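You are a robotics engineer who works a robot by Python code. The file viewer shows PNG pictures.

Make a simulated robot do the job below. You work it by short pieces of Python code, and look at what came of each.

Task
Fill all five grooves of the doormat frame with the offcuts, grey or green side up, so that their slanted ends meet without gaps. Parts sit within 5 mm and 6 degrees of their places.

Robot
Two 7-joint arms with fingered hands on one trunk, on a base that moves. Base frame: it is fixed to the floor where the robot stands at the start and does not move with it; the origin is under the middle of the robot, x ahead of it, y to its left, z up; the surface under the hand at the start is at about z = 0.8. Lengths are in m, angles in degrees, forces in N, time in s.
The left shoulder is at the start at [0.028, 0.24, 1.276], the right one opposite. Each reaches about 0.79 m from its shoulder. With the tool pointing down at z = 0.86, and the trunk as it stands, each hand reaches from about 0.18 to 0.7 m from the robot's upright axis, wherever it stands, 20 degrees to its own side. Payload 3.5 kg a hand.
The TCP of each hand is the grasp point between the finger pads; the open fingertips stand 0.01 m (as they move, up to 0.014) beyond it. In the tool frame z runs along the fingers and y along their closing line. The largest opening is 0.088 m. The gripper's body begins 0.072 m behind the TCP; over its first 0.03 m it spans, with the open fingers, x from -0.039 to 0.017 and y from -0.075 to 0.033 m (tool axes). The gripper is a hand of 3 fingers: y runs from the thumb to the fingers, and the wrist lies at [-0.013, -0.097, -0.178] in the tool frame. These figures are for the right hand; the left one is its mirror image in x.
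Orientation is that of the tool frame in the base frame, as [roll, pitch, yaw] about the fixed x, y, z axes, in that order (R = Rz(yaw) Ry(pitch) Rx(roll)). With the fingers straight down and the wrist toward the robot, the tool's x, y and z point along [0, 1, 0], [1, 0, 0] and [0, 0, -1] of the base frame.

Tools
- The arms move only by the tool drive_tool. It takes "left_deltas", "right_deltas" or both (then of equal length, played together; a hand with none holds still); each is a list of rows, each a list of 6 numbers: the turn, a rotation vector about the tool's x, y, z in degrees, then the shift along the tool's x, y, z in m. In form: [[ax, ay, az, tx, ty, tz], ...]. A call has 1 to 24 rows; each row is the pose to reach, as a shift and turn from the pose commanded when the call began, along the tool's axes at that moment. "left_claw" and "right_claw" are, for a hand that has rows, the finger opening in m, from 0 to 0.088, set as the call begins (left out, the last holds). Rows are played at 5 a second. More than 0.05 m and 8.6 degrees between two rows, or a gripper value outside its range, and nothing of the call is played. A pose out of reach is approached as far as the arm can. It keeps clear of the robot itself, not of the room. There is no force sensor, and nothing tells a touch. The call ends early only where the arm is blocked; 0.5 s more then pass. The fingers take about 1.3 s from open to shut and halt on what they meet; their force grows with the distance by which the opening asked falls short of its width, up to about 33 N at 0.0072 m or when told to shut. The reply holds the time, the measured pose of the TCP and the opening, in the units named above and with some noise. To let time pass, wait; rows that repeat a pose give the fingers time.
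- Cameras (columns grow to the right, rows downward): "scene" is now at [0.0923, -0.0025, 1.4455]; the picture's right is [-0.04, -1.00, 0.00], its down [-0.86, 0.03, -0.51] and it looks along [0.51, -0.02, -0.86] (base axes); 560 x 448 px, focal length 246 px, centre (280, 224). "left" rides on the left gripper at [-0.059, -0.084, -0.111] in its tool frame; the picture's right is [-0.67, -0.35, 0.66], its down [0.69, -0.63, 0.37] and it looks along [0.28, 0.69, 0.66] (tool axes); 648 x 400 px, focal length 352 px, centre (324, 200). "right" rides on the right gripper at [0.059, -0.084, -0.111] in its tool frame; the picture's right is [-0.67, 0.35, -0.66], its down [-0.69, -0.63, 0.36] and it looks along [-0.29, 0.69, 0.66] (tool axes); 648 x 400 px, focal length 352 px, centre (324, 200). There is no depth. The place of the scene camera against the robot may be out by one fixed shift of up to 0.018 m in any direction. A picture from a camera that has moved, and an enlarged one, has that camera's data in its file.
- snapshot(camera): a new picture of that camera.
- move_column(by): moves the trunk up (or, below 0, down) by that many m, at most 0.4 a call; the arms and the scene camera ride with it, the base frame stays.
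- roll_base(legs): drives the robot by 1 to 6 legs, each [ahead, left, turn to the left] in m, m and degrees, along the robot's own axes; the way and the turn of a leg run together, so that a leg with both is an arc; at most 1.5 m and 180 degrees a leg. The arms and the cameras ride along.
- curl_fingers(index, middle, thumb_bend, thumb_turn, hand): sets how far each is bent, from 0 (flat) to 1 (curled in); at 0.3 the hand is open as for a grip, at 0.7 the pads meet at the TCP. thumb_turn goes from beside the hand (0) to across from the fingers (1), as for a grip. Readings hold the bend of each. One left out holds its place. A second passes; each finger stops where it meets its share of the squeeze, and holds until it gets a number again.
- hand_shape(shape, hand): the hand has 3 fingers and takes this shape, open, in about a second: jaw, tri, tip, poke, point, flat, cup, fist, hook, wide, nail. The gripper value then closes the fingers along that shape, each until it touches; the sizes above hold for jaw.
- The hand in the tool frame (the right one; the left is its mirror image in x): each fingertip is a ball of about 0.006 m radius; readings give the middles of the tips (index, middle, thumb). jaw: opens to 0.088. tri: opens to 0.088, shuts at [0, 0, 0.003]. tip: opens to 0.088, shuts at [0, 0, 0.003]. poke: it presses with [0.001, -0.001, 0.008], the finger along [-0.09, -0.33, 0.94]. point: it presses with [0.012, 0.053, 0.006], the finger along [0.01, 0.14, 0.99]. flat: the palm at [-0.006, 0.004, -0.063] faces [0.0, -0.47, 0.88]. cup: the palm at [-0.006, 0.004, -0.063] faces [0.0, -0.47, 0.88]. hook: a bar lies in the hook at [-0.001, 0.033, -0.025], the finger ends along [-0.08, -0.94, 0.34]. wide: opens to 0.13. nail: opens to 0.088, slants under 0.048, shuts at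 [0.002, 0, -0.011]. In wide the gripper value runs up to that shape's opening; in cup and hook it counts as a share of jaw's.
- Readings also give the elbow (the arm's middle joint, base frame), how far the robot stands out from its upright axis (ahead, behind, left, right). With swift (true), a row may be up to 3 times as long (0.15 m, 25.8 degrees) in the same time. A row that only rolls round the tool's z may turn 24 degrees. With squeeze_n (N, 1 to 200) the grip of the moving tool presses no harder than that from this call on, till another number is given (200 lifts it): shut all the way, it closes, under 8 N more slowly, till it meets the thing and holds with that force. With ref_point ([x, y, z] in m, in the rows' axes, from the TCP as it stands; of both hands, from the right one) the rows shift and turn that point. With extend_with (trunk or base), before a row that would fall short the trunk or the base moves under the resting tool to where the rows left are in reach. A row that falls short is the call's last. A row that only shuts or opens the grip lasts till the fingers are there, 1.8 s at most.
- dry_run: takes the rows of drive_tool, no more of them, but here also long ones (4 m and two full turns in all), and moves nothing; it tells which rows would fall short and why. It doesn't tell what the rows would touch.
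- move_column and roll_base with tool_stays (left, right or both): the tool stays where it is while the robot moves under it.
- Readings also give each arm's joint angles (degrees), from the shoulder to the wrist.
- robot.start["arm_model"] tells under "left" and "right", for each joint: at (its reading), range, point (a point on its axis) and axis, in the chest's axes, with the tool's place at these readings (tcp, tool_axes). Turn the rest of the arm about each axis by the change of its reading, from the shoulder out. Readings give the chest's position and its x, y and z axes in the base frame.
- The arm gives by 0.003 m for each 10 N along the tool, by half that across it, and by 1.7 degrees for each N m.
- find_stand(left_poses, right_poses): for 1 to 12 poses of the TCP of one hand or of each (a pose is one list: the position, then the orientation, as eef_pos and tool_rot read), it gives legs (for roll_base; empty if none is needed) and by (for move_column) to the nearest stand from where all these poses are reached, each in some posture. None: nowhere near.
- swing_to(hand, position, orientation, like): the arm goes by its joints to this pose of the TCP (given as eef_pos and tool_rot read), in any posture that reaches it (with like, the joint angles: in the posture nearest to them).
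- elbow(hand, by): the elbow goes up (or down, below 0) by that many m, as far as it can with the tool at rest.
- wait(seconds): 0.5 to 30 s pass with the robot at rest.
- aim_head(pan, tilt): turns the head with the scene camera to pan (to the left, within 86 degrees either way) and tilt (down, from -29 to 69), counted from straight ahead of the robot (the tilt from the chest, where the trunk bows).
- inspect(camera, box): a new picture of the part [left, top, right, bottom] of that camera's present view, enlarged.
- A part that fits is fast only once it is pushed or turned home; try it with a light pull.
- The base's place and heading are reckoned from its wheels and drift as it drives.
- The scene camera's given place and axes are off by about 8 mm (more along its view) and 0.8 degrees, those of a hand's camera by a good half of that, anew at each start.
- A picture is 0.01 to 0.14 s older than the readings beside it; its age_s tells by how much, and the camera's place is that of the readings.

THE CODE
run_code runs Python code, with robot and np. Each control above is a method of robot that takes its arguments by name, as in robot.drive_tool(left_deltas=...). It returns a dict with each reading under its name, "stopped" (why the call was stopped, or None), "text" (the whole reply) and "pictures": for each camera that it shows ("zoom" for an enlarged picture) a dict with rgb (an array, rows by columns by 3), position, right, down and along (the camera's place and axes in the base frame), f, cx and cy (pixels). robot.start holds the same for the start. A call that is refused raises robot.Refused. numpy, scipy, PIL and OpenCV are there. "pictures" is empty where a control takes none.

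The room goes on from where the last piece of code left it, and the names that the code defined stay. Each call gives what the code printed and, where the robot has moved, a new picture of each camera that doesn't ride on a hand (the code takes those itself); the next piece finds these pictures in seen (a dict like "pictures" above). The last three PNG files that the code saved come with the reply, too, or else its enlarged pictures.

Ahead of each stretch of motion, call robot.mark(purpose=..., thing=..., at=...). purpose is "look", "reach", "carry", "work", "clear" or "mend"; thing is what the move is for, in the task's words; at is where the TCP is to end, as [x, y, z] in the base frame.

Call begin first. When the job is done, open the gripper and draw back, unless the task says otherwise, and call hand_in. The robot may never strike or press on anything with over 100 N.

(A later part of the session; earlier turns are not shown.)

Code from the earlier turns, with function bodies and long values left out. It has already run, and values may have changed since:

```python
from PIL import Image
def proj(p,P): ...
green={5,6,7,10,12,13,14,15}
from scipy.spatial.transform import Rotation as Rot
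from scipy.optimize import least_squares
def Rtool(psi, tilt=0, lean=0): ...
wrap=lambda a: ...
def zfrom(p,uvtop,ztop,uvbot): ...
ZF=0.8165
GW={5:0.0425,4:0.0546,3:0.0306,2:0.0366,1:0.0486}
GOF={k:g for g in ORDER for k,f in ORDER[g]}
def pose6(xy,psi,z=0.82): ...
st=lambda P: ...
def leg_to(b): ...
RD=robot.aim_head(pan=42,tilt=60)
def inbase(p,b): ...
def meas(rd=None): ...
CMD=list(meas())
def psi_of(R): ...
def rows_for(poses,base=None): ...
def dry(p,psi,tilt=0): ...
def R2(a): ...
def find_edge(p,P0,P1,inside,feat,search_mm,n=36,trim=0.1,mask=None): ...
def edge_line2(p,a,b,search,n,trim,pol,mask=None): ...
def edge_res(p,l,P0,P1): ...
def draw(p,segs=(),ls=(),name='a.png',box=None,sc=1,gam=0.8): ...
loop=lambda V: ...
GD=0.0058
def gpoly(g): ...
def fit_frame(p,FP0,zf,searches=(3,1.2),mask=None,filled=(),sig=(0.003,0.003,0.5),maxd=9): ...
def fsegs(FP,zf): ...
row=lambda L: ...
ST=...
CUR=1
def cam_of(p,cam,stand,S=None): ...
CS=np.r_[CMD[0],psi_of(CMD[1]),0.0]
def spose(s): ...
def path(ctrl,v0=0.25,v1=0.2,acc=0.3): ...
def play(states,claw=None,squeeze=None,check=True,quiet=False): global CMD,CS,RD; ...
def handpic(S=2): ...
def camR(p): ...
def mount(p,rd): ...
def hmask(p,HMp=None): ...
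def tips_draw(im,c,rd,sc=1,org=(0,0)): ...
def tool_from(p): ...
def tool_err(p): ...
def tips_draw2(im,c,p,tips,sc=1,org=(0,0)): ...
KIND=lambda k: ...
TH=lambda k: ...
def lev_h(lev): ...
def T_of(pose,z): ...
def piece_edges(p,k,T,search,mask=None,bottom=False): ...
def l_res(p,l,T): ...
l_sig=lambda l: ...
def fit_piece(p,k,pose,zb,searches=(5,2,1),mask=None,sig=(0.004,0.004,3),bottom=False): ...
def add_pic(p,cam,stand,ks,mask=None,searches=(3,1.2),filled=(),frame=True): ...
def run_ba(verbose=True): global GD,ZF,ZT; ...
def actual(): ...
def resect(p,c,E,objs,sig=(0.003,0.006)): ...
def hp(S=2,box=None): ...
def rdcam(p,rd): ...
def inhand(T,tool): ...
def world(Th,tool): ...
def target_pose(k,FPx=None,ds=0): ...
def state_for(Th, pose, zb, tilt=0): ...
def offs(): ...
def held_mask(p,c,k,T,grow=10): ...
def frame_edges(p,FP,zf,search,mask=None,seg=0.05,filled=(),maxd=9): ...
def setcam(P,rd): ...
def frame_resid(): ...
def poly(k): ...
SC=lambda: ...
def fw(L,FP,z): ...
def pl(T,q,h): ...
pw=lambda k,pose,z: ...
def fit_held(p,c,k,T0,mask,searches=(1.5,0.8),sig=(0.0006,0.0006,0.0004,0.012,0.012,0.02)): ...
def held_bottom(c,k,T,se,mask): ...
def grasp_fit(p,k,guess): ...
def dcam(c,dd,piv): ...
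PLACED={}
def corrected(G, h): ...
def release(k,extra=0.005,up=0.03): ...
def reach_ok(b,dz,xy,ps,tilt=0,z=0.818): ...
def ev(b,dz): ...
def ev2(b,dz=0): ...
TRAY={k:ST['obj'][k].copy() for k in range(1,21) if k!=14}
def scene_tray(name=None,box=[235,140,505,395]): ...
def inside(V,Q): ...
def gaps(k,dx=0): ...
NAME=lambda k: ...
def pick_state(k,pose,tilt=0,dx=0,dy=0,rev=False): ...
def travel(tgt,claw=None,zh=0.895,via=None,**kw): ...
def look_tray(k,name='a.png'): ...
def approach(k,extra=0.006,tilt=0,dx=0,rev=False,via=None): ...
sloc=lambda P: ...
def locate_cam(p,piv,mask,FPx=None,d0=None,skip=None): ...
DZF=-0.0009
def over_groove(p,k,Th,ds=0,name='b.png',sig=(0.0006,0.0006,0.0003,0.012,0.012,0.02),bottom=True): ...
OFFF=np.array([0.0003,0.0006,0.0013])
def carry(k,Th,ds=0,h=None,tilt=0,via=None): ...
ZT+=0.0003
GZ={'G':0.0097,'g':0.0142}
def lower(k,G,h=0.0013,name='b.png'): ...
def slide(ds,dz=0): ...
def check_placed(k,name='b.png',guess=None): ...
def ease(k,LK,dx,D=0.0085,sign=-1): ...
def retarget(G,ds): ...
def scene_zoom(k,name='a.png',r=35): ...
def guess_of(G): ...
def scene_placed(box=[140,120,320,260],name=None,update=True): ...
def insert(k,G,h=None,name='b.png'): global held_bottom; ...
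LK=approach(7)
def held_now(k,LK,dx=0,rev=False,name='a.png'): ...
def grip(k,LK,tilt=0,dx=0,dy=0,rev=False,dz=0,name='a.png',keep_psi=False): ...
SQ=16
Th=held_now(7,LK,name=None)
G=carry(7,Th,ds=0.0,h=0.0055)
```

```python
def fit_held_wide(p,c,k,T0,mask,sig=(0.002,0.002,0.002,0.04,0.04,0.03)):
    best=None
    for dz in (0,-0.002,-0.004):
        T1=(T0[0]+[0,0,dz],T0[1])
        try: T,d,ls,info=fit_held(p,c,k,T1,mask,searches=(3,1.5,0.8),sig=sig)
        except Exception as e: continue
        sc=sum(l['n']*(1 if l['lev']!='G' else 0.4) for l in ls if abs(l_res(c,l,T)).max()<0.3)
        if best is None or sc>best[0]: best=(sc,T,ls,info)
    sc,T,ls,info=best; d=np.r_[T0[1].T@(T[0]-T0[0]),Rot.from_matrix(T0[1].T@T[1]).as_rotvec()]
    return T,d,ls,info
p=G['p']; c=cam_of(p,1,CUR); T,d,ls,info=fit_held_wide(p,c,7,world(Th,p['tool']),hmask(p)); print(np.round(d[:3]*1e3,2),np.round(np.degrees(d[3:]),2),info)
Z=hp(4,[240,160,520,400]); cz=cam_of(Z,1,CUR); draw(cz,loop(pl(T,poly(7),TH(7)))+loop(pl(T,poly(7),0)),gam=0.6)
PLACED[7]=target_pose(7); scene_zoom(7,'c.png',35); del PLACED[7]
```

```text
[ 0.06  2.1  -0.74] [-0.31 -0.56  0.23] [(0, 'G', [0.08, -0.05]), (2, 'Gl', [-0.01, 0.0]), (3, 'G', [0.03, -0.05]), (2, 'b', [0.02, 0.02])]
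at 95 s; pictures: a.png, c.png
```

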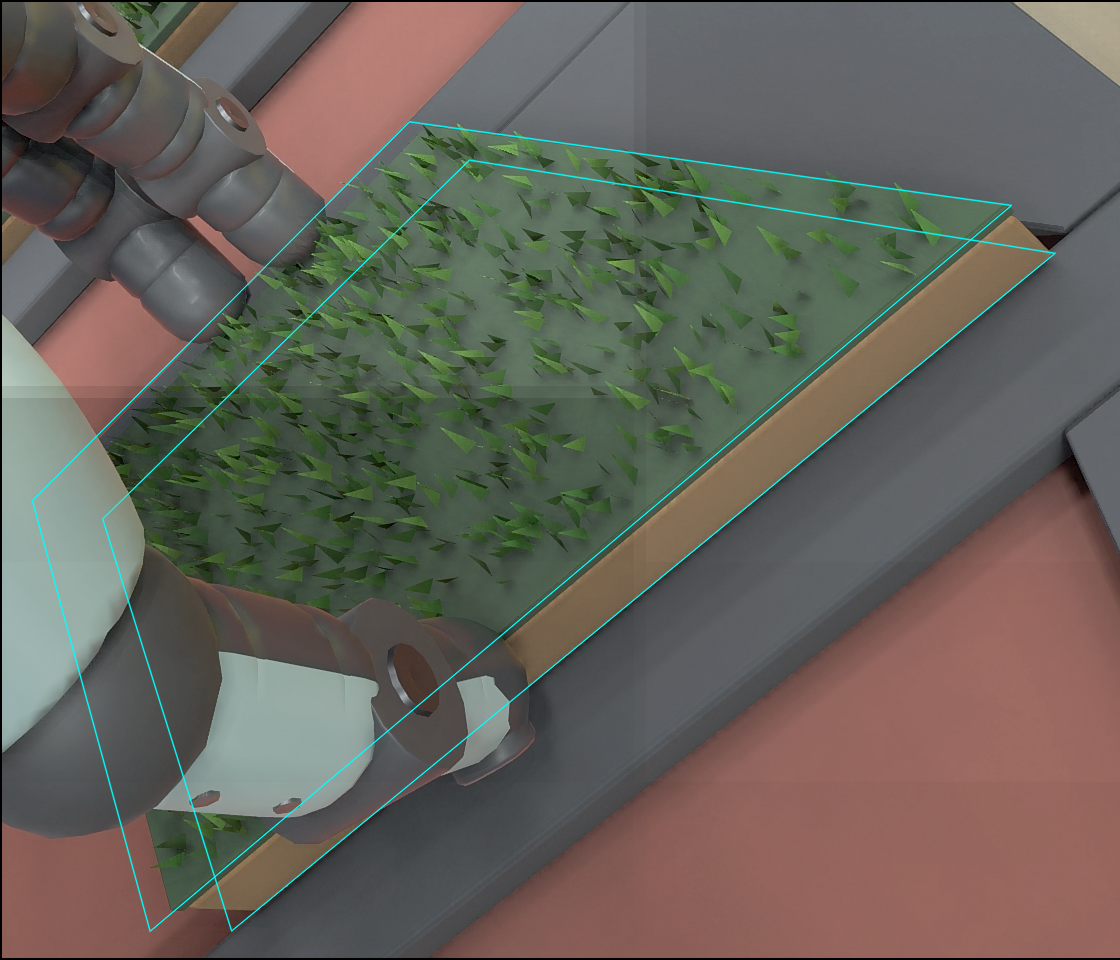

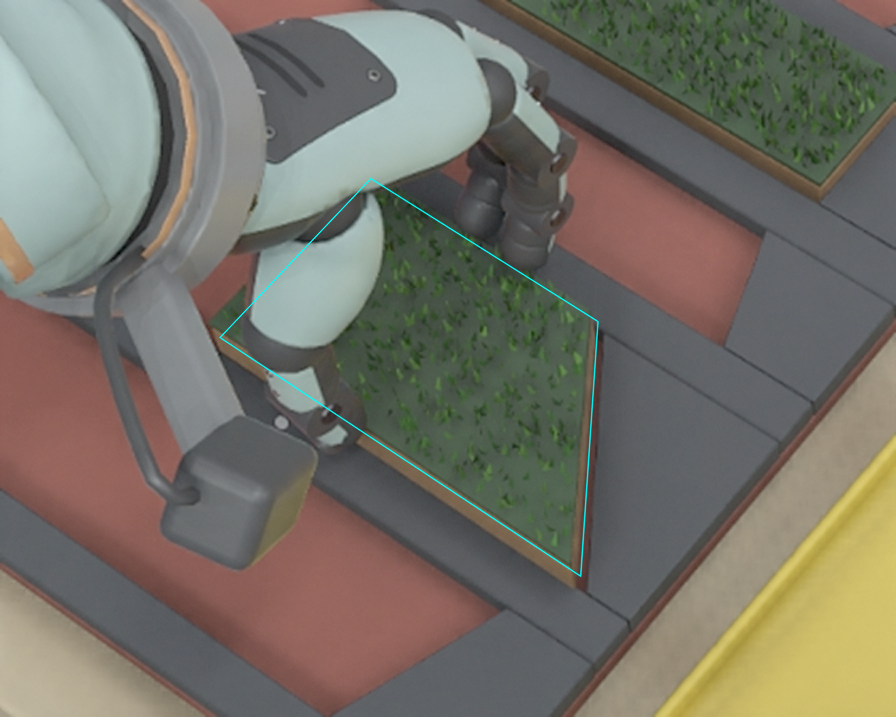

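```python
def scene_cam_near(X,Tw,k,r=46):
    c=cam_of(robot.snapshot(camera='scene')['pictures']['scene'],0,CUR); u=proj(c,X).round().astype(int)
    z=robot.inspect(camera='scene',box=[int(u[0]-r),int(u[1]-r*0.8),int(u[0]+r),int(u[1]+r*0.8)])['pictures']['zoom']; c=cam_of(z,0,CUR); FPx=ST['obj'][0]
    mk=held_mask(z,c,k,Tw,8)
    for j in PLACED: mk|=held_mask(z,c,j,T_of(PLACED[j],ZF-GD),4)
    x,E,rms=fit_frame(c,FPx,ZF,(2.5,1.2),mk,list(PLACED),sig=(0.001,0.001,0.1))
    d=np.r_[(R2(FPx[2]-x[2])@(X[:2]-x[:2])+FPx[:2])-X[:2],0,0,0,np.radians(FPx[2]-x[2])]
    return dcam(c,d,X),E,d
def over_groove(p,k,Th,ds=0,name='b.png',sig=(0.001,0.0015,0.001,0.02,0.02,0.02),stereo=True):
    c=cam_of(p,1,CUR); T0=world(Th,p['tool']); hm=hmask(p); FPx=ST['obj'][0]
    T,d,ls,info=fit_held_wide(p,c,k,T0,hm,sig=sig)
    d0=np.r_[0.5*(CMD[0]+OFFF-p['tool'][0])[:2],DZF,0,0,0]
    cc,E,dd=locate_cam(p,T[0],hm|held_mask(p,c,k,T),d0=d0); Rd=Rot.from_rotvec(dd[3:]).as_matrix(); piv=T[0].copy()
    tow=lambda T:(piv+dd[:3]+Rd@(T[0]-piv),Rd@T[1]); Tw=tow(T); T0w=tow(T0)
    mkT=lambda d:(T0w[0]+T0w[1]@d[:3],T0w[1]@Rot.from_rotvec(d[3:]).as_matrix()); ls2=[]
    if stereo:
        cs,Es,dS=scene_cam_near(Tw[0],Tw,k)
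        if len(Es)<4: stereo=False
    for se in (2.5,1.2,0.7):
        ls=[l for l in piece_edges(cc,k,mkT(d),se,hm)+held_bottom(cc,k,mkT(d),se,hm)]
        if stereo: ls2=[l for l in piece_edges(cs,k,mkT(d),se) if l['lev']!='G' and l['s']<0.5]
        sg=lambda l:{'G':0.5 if l['i']!=0 else 1.0,'b':0.2}.get(l['lev'],0.07)
        def f(d): T=mkT(d); return np.concatenate([l_res(cc,l,T)/sg(l) for l in ls]+[l_res(cs,l,T)/0.25 for l in ls2]+[d/sig])
        s=least_squares(f,d,loss='soft_l1',f_scale=1.5,x_scale=[1e-3]*3+[1e-2]*3); d=s.x
    Tw=mkT(d); sd=np.sqrt(np.diag(np.linalg.inv(s.jac.T@s.jac))); fm=lambda c_,L:[(l['i'],l['lev'],np.round(l_res(c_,l,Tw).mean(),2).item()) for l in L]
    print(' slip mm',np.round(d[:3]*1e3,2),'deg',np.round(np.degrees(d[3:]),2),'sd',np.round(sd[:3]*1e3,2),fm(cc,ls),'scene',(fm(cs,ls2),np.round(dS[:2]*1e3,1)) if stereo else None)
    tp=target_pose(k,FPx,ds); ang=np.degrees(np.arctan2(Tw[1][1,0],Tw[1][0,0]))
    err=np.r_[Tw[0][:2]-tp[:2],Tw[0][2]-ZF,wrap(ang-tp[2])]; loc=err[:2]@R2(FPx[2])
    print(' piece-target(%.1f): along %.2f across %.2f mm, underside above rib %.2f mm, yaw %.2f, tilt'%(ds*1e3,loc[0]*1e3,loc[1]*1e3,err[2]*1e3,err[3]),np.round(np.degrees([Tw[1][2,0],Tw[1][2,1]]),2),'off',np.round((p['tool'][0]+dd[:3]-CMD[0])*1e3,1))
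    segs=loop(pl(Tw,poly(k),TH(k)))+loop(pl(Tw,poly(k),0))
    if name:
        im=draw(cc,loop(fw(gpoly(GOF[k]),FPx,ZF))+segs,E+ls,None,box=(300,0,1296,800),gam=0.65)
        if stereo: i2=draw(cs,loop(pl(Tw,poly(k),TH(k))),ls2,None,gam=0.65,sc=800/cs['rgb'].shape[0]); im=np.hstack([im,i2[:800,150:850]])
        Image.fromarray(im).save(name)
    Tc=(piv+Rd.T@(Tw[0]-piv-dd[:3]),Rd.T@Tw[1])
    return dict(err=err,loc=loc,Th=inhand(Tc,p['tool']),dd=dd,E=E,cc=cc,Tw=Tw,p=p,ds=ds)
G=over_groove(p,7,Th,sig=(0.002,0.003,0.003,0.04,0.04,0.03))
```

```text
cam corr mm [-0.   0.6 -2. ] [ 0.09 -0.02 -0.03] sd [0.1  0.05 0.17] edges 28 ends [(1, 3), (3, 3), (3, 3), (5, 3), (0, 3), (0, 3), (0, 3), (0, 3), (0, 3), (0, 3)] medr 0.5 nb [(15, 3, -0.2), (6, 2, -0.0), (6, 3, -0.1)]
 slip mm [-0.34  0.35 -5.01] deg [ 0.57  0.2  -0.15] sd [0.37 0.4  0.79] [(2, 'Gl', 0.0), (3, 'G', -0.01), (2, 'b', 0.02)] scene ([(2, 'Gl', -0.07), (3, 'Gl', 0.0)], array([-0.3, -0.1]))
 piece-target(0.0): along 0.52 across 1.53 mm, underside above rib 0.75 mm, yaw -0.42, tilt [0.01 0.48] off [-0.7  1.6  1.6]
at 95 s; pictures: b.png
```

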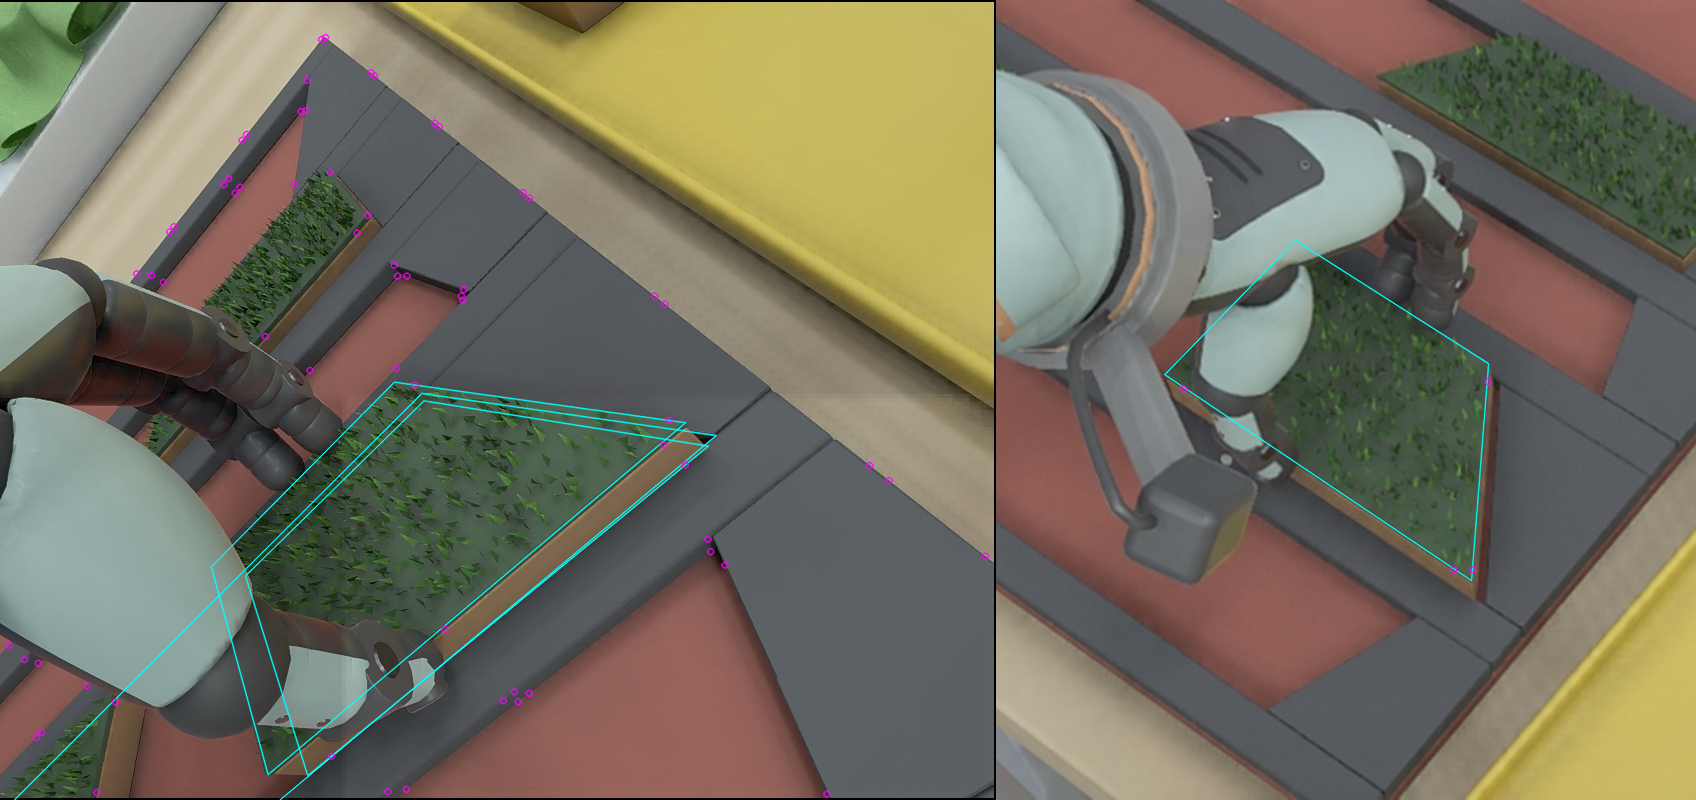

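```python
G=retarget(G,0.0003); s=corrected(G,-0.0035)
play([s+[0,0,0.0045,0,0],s+[0,0,0.002,0,0],s],quiet=True)
hb=held_bottom; held_bottom=lambda *a:[]
G2=over_groove(hp(),7,G['Th'],0,sig=(0.002,0.002,0.002,0.04,0.04,0.03)); held_bottom=hb; print(RD['left_opening'])
```

```text
cam corr mm [-0.2  0.2 -0.5] [ 0.08  0.04 -0.04] sd [0.1  0.05 0.16] edges 29 ends [(1, 3), (3, 3), (3, 3), (5, 3), (0, 3), (0, 3), (0, 3), (0, 3), (0, 3), (0, 3)] medr 0.46 nb [(15, 3, -0.1), (6, 2, 0.1), (6, 3, -0.0)]
 slip mm [ 0.4  -0.   -0.07] deg [-0.05 -0.99 -0.06] sd [0.37 0.5  0.67] [(0, 'G', -0.04), (2, 'Gl', 0.01), (3, 'G', 0.1)] scene ([(2, 'Gl', -0.08), (3, 'Gl', -0.03)], array([-0.4, -0.1]))
 piece-target(0.0): along 0.17 across -0.27 mm, underside above rib -4.42 mm, yaw -0.01, tilt [0.98 0.49] off [-0.5  1.   0.7]
0.0452
at 97 s; pictures: scene, b.png
```

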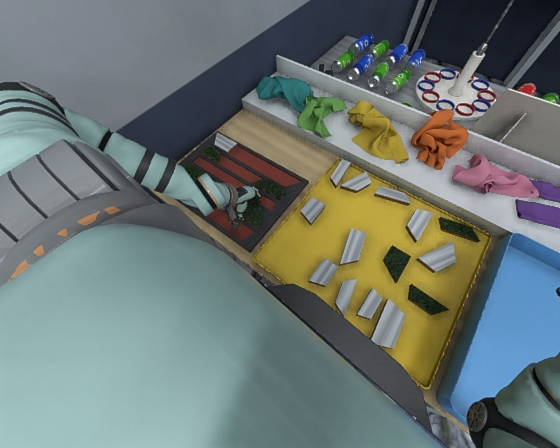

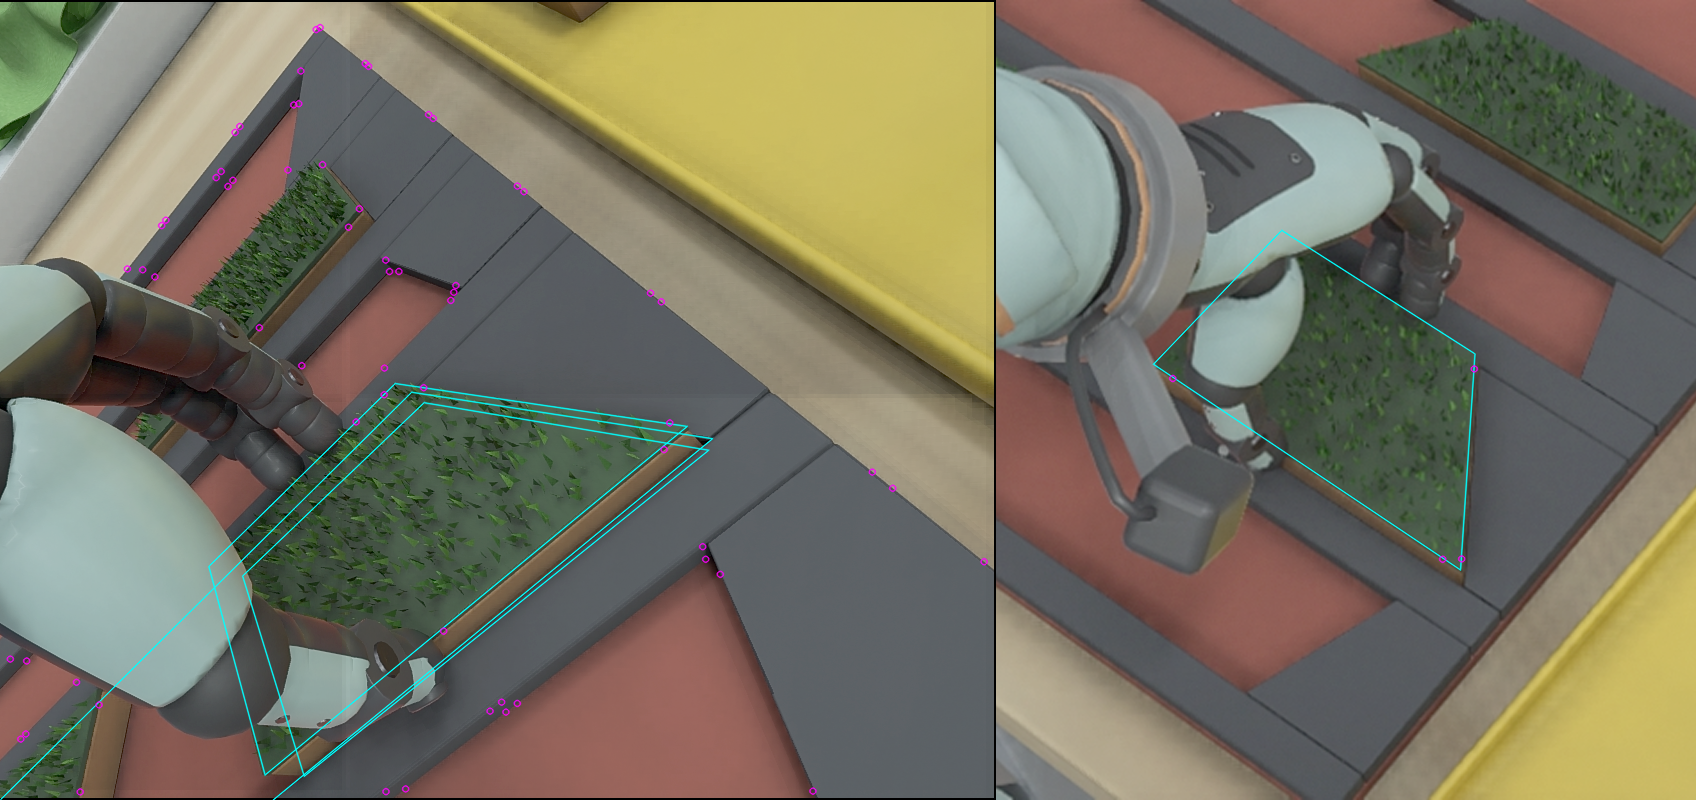

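```python
release(7,extra=0.004); _=check_placed(7,'c.png')
SQ=12; GZ['G']=0.0092
LK=approach(1,tilt=10,dx=-0.002); scene_placed()
```

```text
t 98.8 at [0.4469, 0.2447, 0.8578] err mm [-2.2  0.2  2.4] deg [ 0.11  0.08 -0.17] open 0.0595 q [3.6, 88.0, -58.3, 125.7, 7.3, -47.7, 110.0] elb [0.2583, 0.4511, 1.2408] chest z 1.2754
 cam corr mm [ 0.8 -0.2 -0.5] [ 0.09  0.05 -0.04] sd [0.07 0.06 0.18] edges 30 ends [(1, 3), (3, 3), (3, 3), (5, 3), (0, 3), (0, 3), (0, 3), (0, 3), (0, 3), (0, 3)] medr 0.41 nb [(15, 3, -0.4), (6, 2, -0.1), (6, 3, -0.1)]
 PLACED 7 along/across mm [ 0.16 -0.04] dz 0.19 yaw -0.34 [(0, 'G', [0.26, 0.14]), (2, 'Gl', [0.03, 0.03]), (3, 'G', [0.04, -0.06])]
t 102.1 at [0.7046, 0.0626, 0.8499] err mm [-2.6 -0.1  2.1] deg [ 0.01  0.2  -0.27] open 0.036 q [77.4, 35.0, -140.8, 41.7, 15.4, 51.9, 37.2] elb [0.4727, 0.1846, 1.2225] chest z 1.274
 cam corr [ 2.1  0.  -0.2] [ 0.01  0.   -0.11] off [-0.5 -0.   1.9 -0.4  0. ] piece moved [-0.4  0.5 -0.1] [(0, 'g'), (2, 'gl'), (2, 'b'), (3, 'gl'), (3, 'b')] 8
 frame seen [ 0.08 -0.06 -0.01] 64 0.12
   14 [0.2 0.3] -0.0 was [-1.   0.4] 23 ;   20 [ 0.4 -0.3] 0.0 was [-0.4 -0.1] 23 ;   10 [-0.6 -0.6] 0.2 was [-0.6 -0.4] 0 ?;   15 [1.1 0.5] -0.0 was [0.6 0.4] 023 ;   6 [-0.2 -0.9] 0.1 was [-0.2 -0.7] 0123 ;   7 [ 0.5 -0.1] -0.3 was [ 0.2 -0. ] 0123 ;
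at 102 s; pictures: scene, c.png, a.png
```

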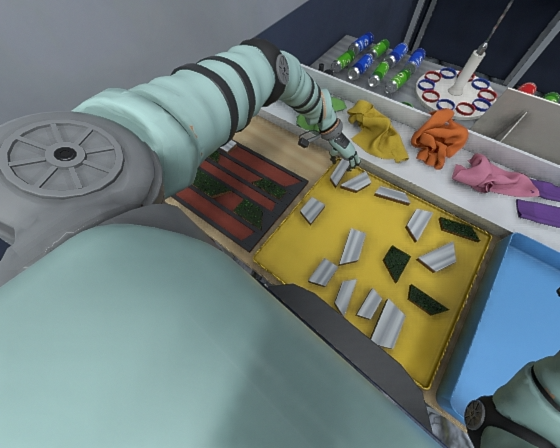

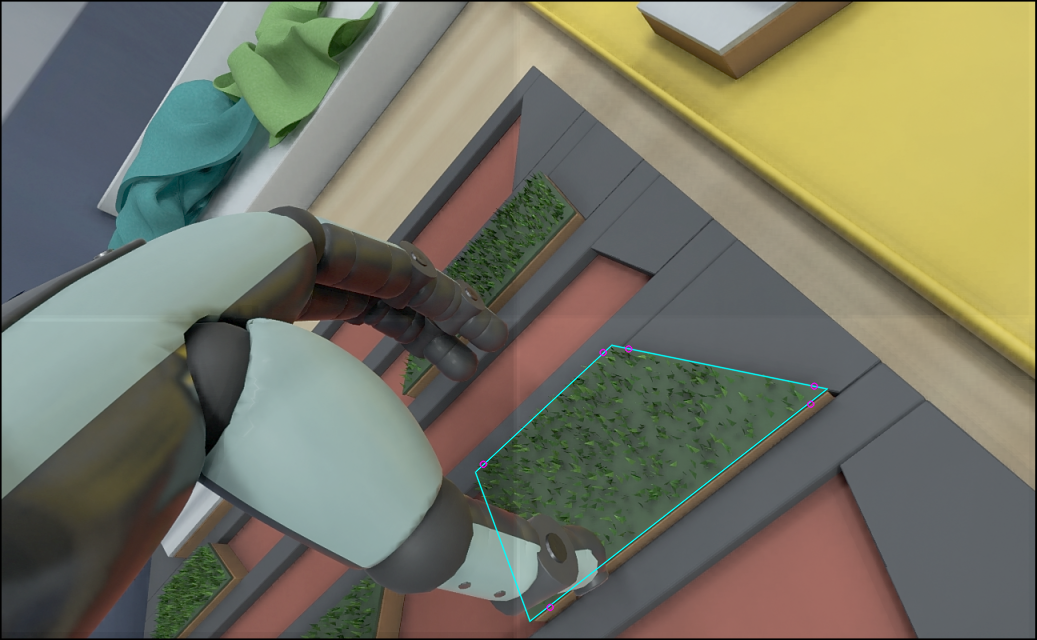

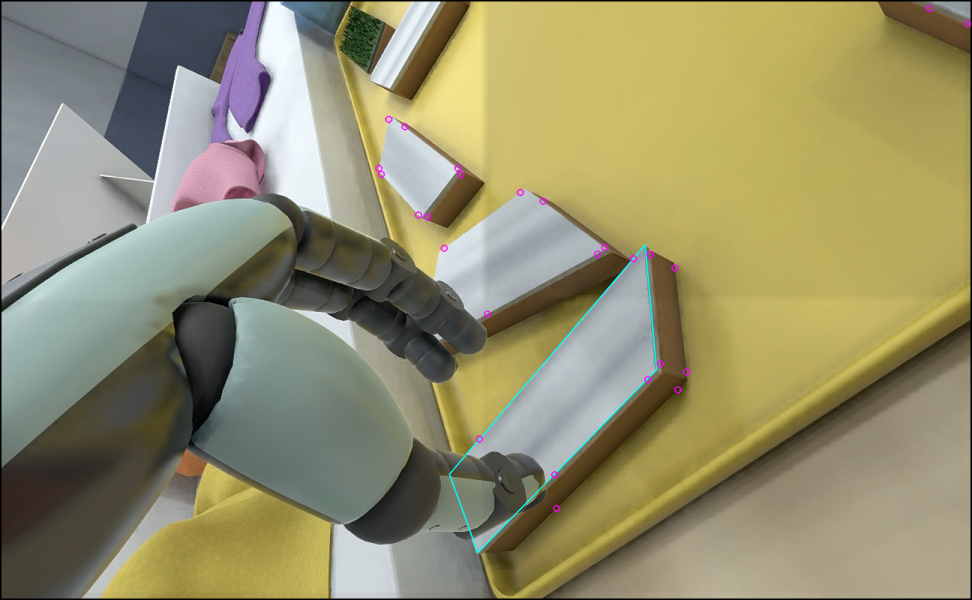

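```python
Th=grip(1,LK,tilt=10,dx=-0.002)
G=carry(1,Th,ds=-0.001,h=0.009,tilt=10)
```

```text
t 105.1 at [0.7049, 0.0632, 0.8225] err mm [-1.9  0.1  2.6] deg [ 0.2   0.09 -0.02] open 0.0243 q [70.4, 31.8, -135.1, 31.4, 8.7, 54.7, 39.3] elb [0.4657, 0.1817, 1.1802] chest z 1.2753
 zc -0.4 in hand mm [-0.   3.7 18.6] yaw -0.52 [ 0.92 -3.64 -3.88] [(0, 'g', [-0.04, -0.02]), (2, 'gl', [-0.03, -0.03]), (3, 'gl', [0.02, -0.03])]
t 108.7 at [0.5348, 0.4754, 0.8443] err mm [-1.8  1.   3.2] deg [0.16 0.37 0.03] open 0.0234 q [-0.6, 88.6, -49.0, 82.8, 22.0, -5.8, 67.1] elb [0.2502, 0.4531, 1.246] chest z 1.2751
 cam corr mm [ 0.2  0.6 -0.4] [-0.07 -0.11 -0.03] sd [0.17 0.22 0.2 ] edges 21 ends [(0, 1)] medr 0.73 nb [(14, 3, 0.4), (20, 0, 0.4), (20, 2, 0.2), (20, 3, 0.1), (15, 1, 0.2)]
 slip mm [-1.03  4.25  3.18] deg [-0.83  2.06 -0.06] sd [0.17 0.35 0.34] [(0, 'g', 0.03), (2, 'gl', 0.03), (3, 'gl', 0.02), (2, 'b', -0.0), (3, 'b', -0.23)] scene ([(0, 'g', -0.06), (3, 'gl', 0.33)], array([-0.6, -0.4]))
 piece-target(-1.0): along -0.38 across 6.39 mm, underside above rib 13.73 mm, yaw -0.06, tilt [-1.58 -0.18] off [-1.6  1.5  2.8]
at 109 s; pictures: scene, a.png, b.png
```

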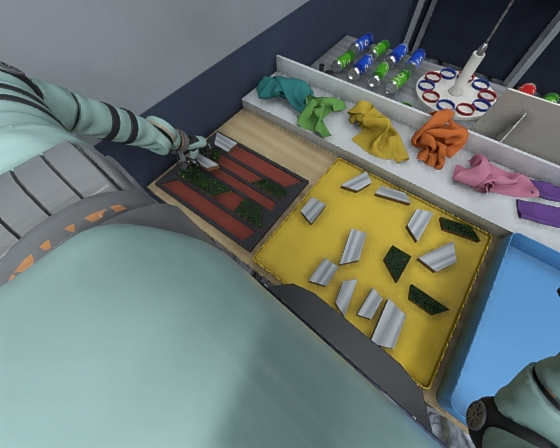

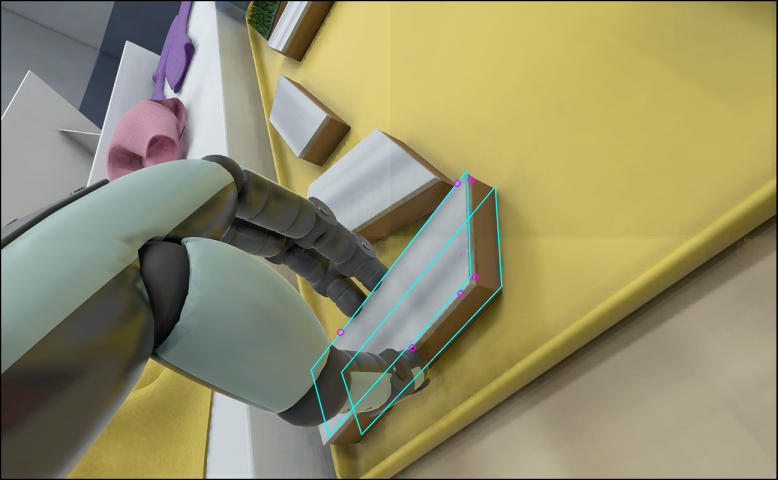

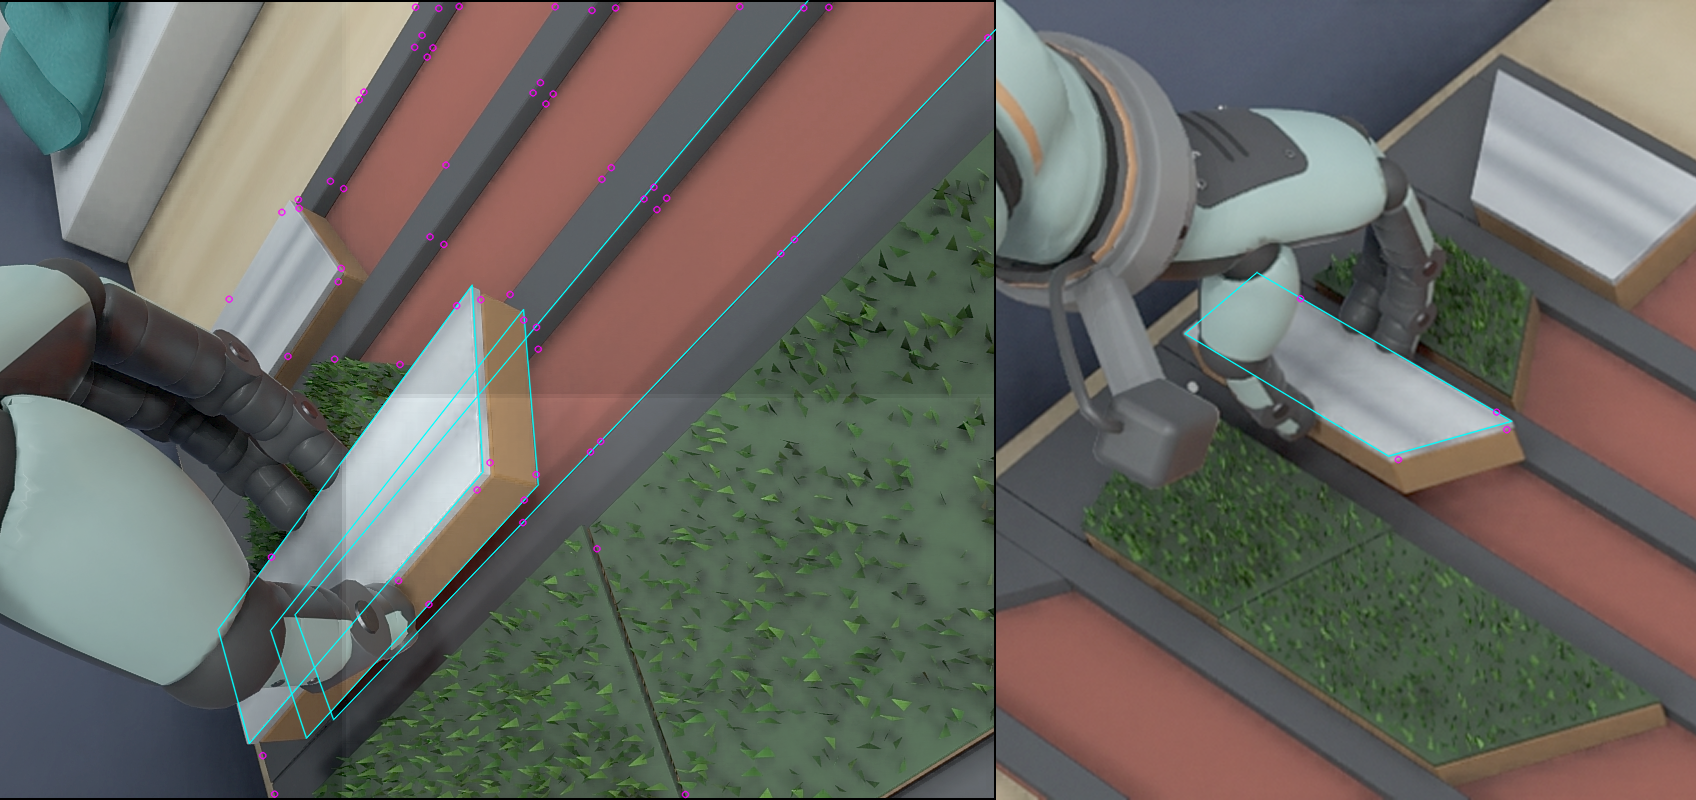

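```python
rob=lambda r,c=1.5:np.sign(r)*c*np.sqrt(2*(np.sqrt(1+(r/c)**2)-1))
def fit_held(p,c,k,T0,mask,searches=(1.5,0.8),sig=(0.0006,0.0006,0.0004,0.012,0.012,0.02)):
    mkT=lambda d:(T0[0]+T0[1]@d[:3],T0[1]@Rot.from_rotvec(d[3:]).as_matrix()); d=np.zeros(6)
    sg=lambda l:{'G':0.5 if l['i']!=0 else 1.0,'b':0.2,'g':0.15}.get(l['lev'],0.08)
    for se in searches:
        ls=piece_edges(c,k,mkT(d),se,mask)+held_bottom(c,k,mkT(d),se,mask)
        def f(d): T=mkT(d); return np.r_[rob(np.concatenate([l_res(c,l,T)/sg(l) for l in ls])),d/sig]
        d=least_squares(f,d,x_scale=[1e-3]*3+[1e-2]*3).x
    return mkT(d),d,ls,[(l['i'],l['lev'],np.round(l_res(c,l,mkT(d)),2).tolist()) for l in ls]
def lower(k,G,h=0.0015,name='b.png'):
    s=corrected(G,h); dz=CS[2]-s[2]
    play([s+[0,0,dz*0.85,0,0],s+[0,0,dz*0.3,0,0],s] if dz>0.006 else [s+[0,0,dz*0.5,0,0],s],quiet=True)
    return over_groove(hp(),k,G['Th'],G['ds'],name)
G=lower(1,G,h=0.0025)
```

```text
cam corr mm [ 0.9  0.1 -0. ] [0.04 0.02 0.02] sd [0.16 0.21 0.16] edges 20 ends [(0, 1)] medr 0.64 nb [(14, 3, 0.4), (20, 0, 0.5), (20, 2, 0.3), (20, 3, 0.1), (10, 3, -1.2), (15, 1, 0.0)]
 slip mm [-0.11  0.16  0.16] deg [ 0.12  0.15 -0.06] sd [0.16 0.3  0.3 ] [(0, 'g', 0.02), (2, 'gl', 0.03), (3, 'gl', 0.03), (2, 'b', -0.05), (3, 'b', -0.26)] scene ([(0, 'g', 0.06), (3, 'gl', 0.12)], array([-0.6, -0.3]))
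 piece-target(-1.0): along -0.09 across -0.68 mm, underside above rib 2.54 mm, yaw -0.10, tilt [-1.65 -0.11] off [-0.9  1.4  2.7]
at 110 s; pictures: scene, b.png
```

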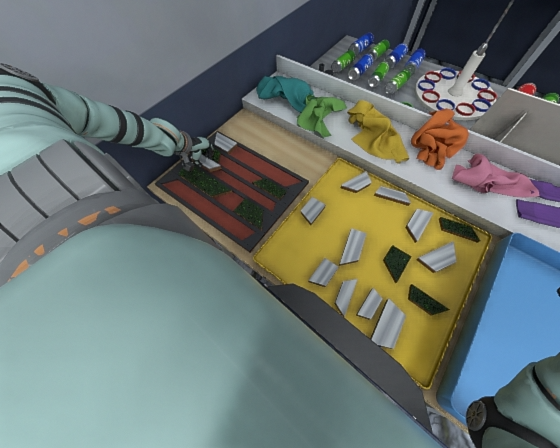

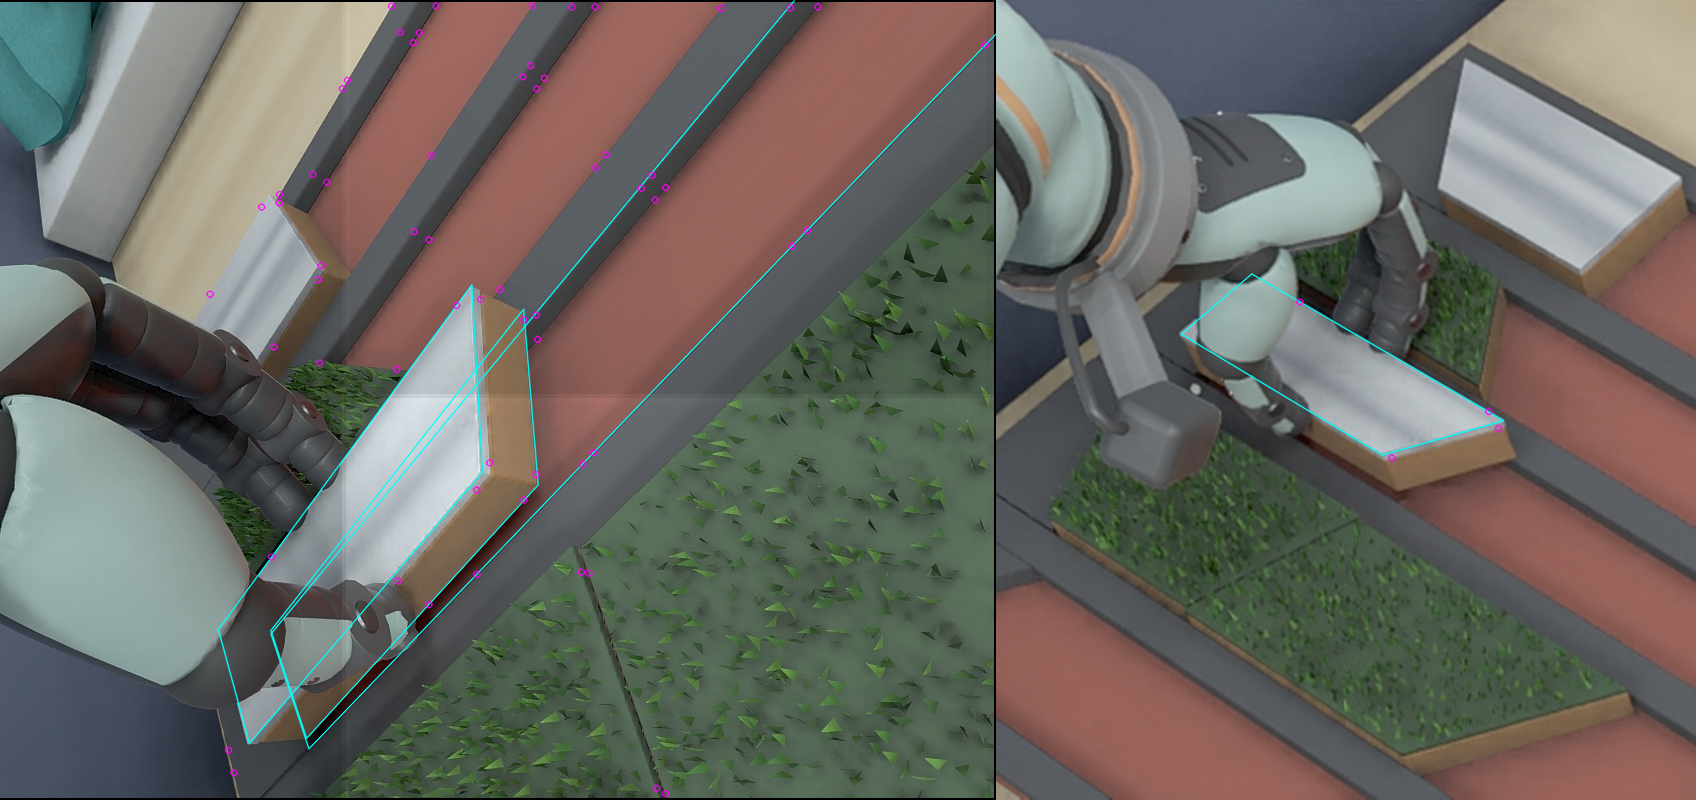

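```python
G2=insert(1,G,h=-0.004)
```

```text
cam corr mm [ 0.9  0.4 -1.1] [0.03 0.07 0.  ] sd [0.27 0.21 0.27] edges 17 ends [] medr 0.62 nb [(14, 2, 0.1), (14, 3, 0.3), (20, 0, 0.6), (20, 2, 0.3), (20, 3, -0.0), (15, 1, 0.2)]
 slip mm [ 0.05 -0.08  0.02] deg [ 0.45 -0.94 -0.34] sd [0.15 0.36 0.36] [(0, 'g', 0.01), (2, 'gl', 0.02), (3, 'gl', -0.02)] scene ([(0, 'g', 0.07), (3, 'gl', 0.26)], array([-0.6, -0.3]))
 piece-target(0.0): along -1.09 across -0.27 mm, underside above rib -5.01 mm, yaw -0.46, tilt [-0.73  0.38] off [-0.7  1.3  1.7]
at 111 s; pictures: scene, b.png
```

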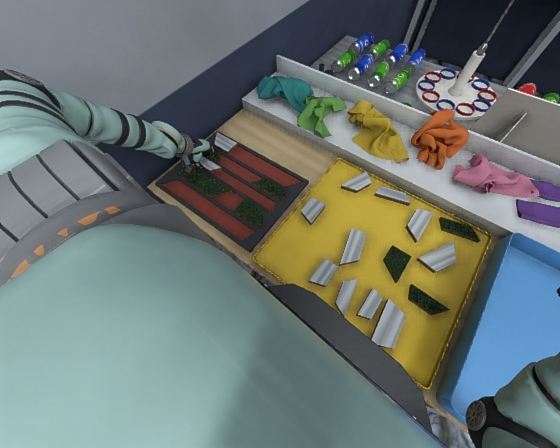

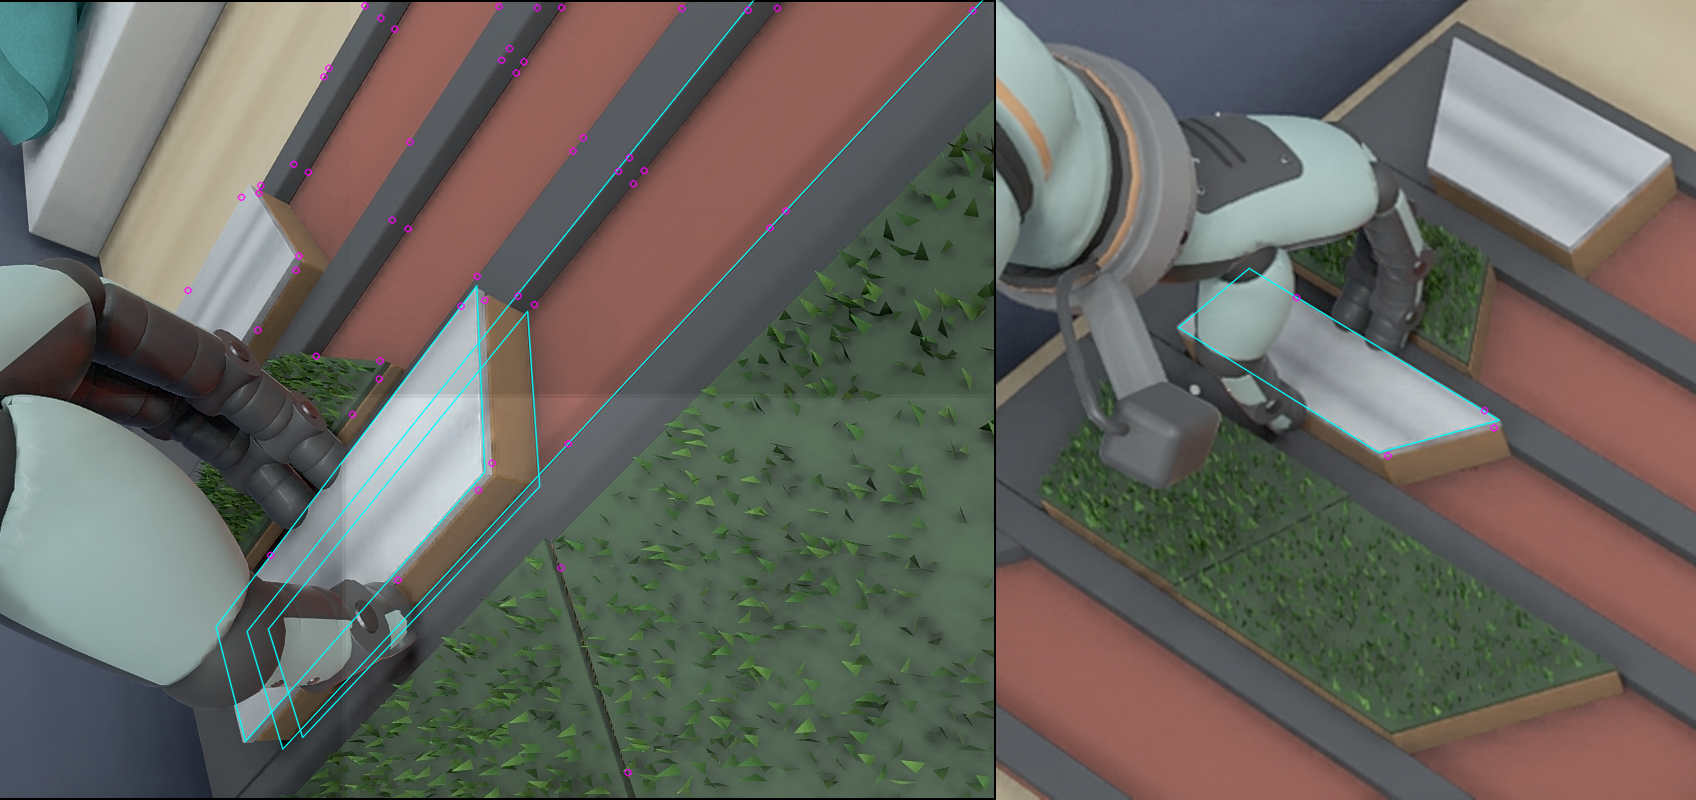

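```python
slide(0.0013,0.0015); release(1,extra=0.002); _=check_placed(1,'c.png')
def dry2(p,psi,tilt=0):
    pth=path([CS,np.r_[CS[:2],0.895,CS[3:]],np.r_[p[:2],0.895,psi,tilt],np.r_[p,psi,tilt]],v0=1,v1=1); pth=pth[np.linspace(0,len(pth)-1,min(24,len(pth))).astype(int)]
    return robot.dry_run(left_deltas=rows_for([spose(s) for s in pth]))['text'].split('\nleft fingertips')[0][:230]
for k in TRAY:
    ps=wrap(TRAY[k][2]-90); ps=ps if abs(ps)<150 else wrap(ps+180)
    print(k,round(ps),dry2(np.r_[TRAY[k][:2],0.817],ps))
```

```text
t 113.4 at [0.5397, 0.4754, 0.8581] err mm [-2.8  0.1  3.3] deg [ 0.13  0.18 -0.17] open 0.0304 q [2.4, 90.9, -52.2, 83.9, 24.3, -5.6, 66.9] elb [0.2572, 0.4533, 1.2557] chest z 1.2751
 cam corr mm [ 1.8  0.2 -1.3] [ 0.03 -0.01  0.08] sd [0.18 0.22 0.19] edges 18 ends [(0, 1)] medr 0.76 nb [(14, 1, 0.6), (14, 2, -1.0), (14, 3, 1.2), (20, 0, 0.3), (20, 2, 0.3), (20, 3, 0.1), (10, 3, -0.5), (15, 1, -0.2)]
 PLACED 1 along/across mm [-0.5  -0.18] dz 0.48 yaw -0.0 [(0, 'g', [0.1, 0.09]), (2, 'gl', [0.06, 0.11]), (3, 'gl', [-0.01, 0.02])]
2 59 every row is in reach
3 6 every row is in reach
4 80 left hand would fall short: row 14, 15, 16 (row 14: the arm is stretched; short by 0.01 m and 1.0 degrees; the last pose is in reach with the trunk moved by -0.25 m; with extend_with the robot looks for a place from which the rows
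5 3 left hand would fall short: row 17, 18 (row 17: the arm is stretched; short by 0.041 m and 1.0 degrees; the last pose is in reach with the trunk moved by -0.2 m; with extend_with the robot looks for a place from which the rows are
8 51 left hand would fall short: row 16, 17 (row 16: the arm would meet the robot's body; short by 0.032 m and 2.0 degrees; the last pose is in reach with the trunk moved by -0.25 m; with extend_with the robot looks for a place from wh
9 -100 every row is in reach
11 -85 every row is in reach
12 80 left hand would fall short: row 12, 13, 14, 15 (row 12: the arm would meet the robot's body; short by 0.033 m and 4.0 degrees; the last pose is in reach with the trunk moved by -0.1 m; with extend_with the robot looks for a place 
13 -12 every row is in reach
16 80 left hand would fall short: row 11, 12, 13 (row 11: the arm would meet the robot's body; short by 0.012 m and 2.0 degrees; the last pose is in reach with the trunk moved by 0.05 m; with extend_with the robot looks for a place from
17 92 left hand would fall short: row 11, 12, 13, 14 (row 11: the arm would meet the robot's body; short by 0.047 m and 8.0 degrees; another posture of the arm reaches the last pose; with extend_with the robot looks for a place from whi
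18 -100 every row is in reach
19 -95 every row is in reach
at 113 s; pictures: scene, c.png
```

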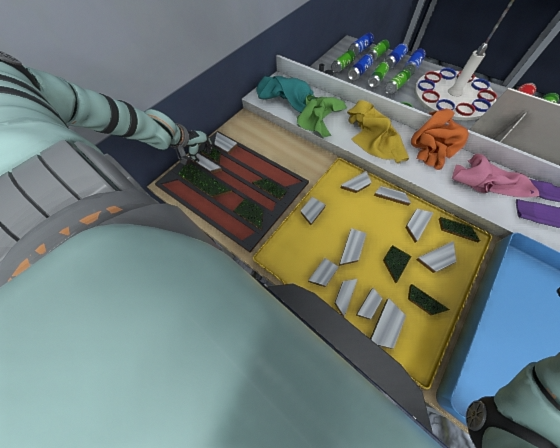

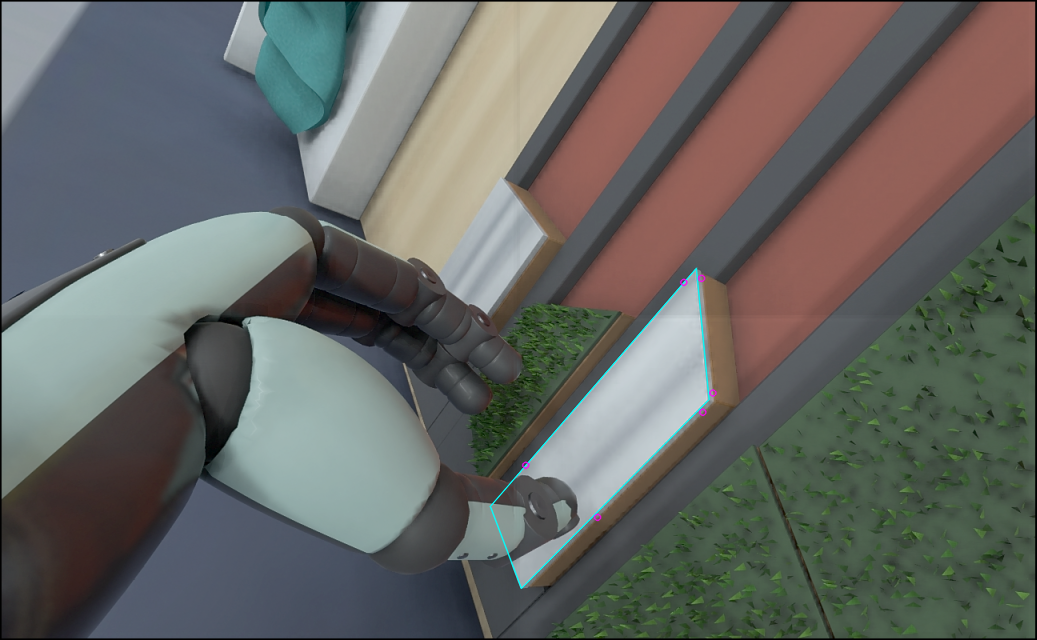

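```python
def PP(k):
    ps=wrap(TRAY[k][2]-90); ps=ps if abs(ps)<150 else wrap(ps+180); return pose6(TRAY[k][:2],ps)
TT=lambda k:pose6(target_pose(k)[:2],-8.6)
for ps_,ts_ in [((4,5,8,12,16,17),(4,9,5,17)),((4,5,8,12),(4,9,5)),((12,16,17),(16,17,12)),((17,),(17,)),((16,),(16,))]:
    print(ps_,robot.find_stand(left_poses=[PP(k) for k in ps_]+[TT(k) for k in ts_])['text'].replace('\n',' '))
LK=approach(13,via=[0.47,0.0,0.89,-10,0]); scene_placed()
```

```text
(4, 5, 8, 12, 16, 17) legs: [[-0.075, 0.075, 0.0], [0.0, 0.0, -60.0]] by: -0.1
(4, 5, 8, 12) legs: [[0.075, -0.075, 0.0]] by: -0.2
(12, 16, 17) legs: [] by: -0.3
(17,) legs: [] by: 0.0
(16,) legs: [] by: -0.1
t 118.4 at [0.4208, -0.2692, 0.8456] err mm [-1.7  0.3  2.8] deg [ 0.    0.   -0.05] open 0.0399 q [42.2, -3.2, -72.7, 78.4, 32.6, -104.2, 117.6] elb [0.3386, 0.0529, 1.0477] chest z 1.2745
 cam corr [-0.2 -1.  -1.2] [-0.02  0.06 -0.08] off [-1.8 -0.7  1.6 -0.1  0. ] piece moved [0.2 0.1 0.1] [(0, 'G'), (2, 'Gl'), (2, 'b'), (3, 'Gl'), (3, 'b')] 5
 frame seen [ 0.14  0.26 -0.03] 41 0.1
   14 [ 0.4 -0.9] 0.7 was [-0.4  0.3] 0123 ;   20 [ 0.2 -0.3] 0.1 was [-0.  -0.2] 0123 ;   10 [ 0.3 -0.4] 0.4 was [-0.6 -0.4] 01 ;   15 [0.9 0.7] -0.0 was [0.9 0.5] 0 ?;   6 [-0.5 -0.9] 0.2 was [-0.2 -0.8] 0123 ;   7 [ 0.3 -0.1] -0.3 was [ 0.3 -0.1]  ?;   1 [ 0.2 -0.5] -0.2 was [-0.5 -0.2] 0123 ;
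at 118 s; pictures: scene, a.png
```

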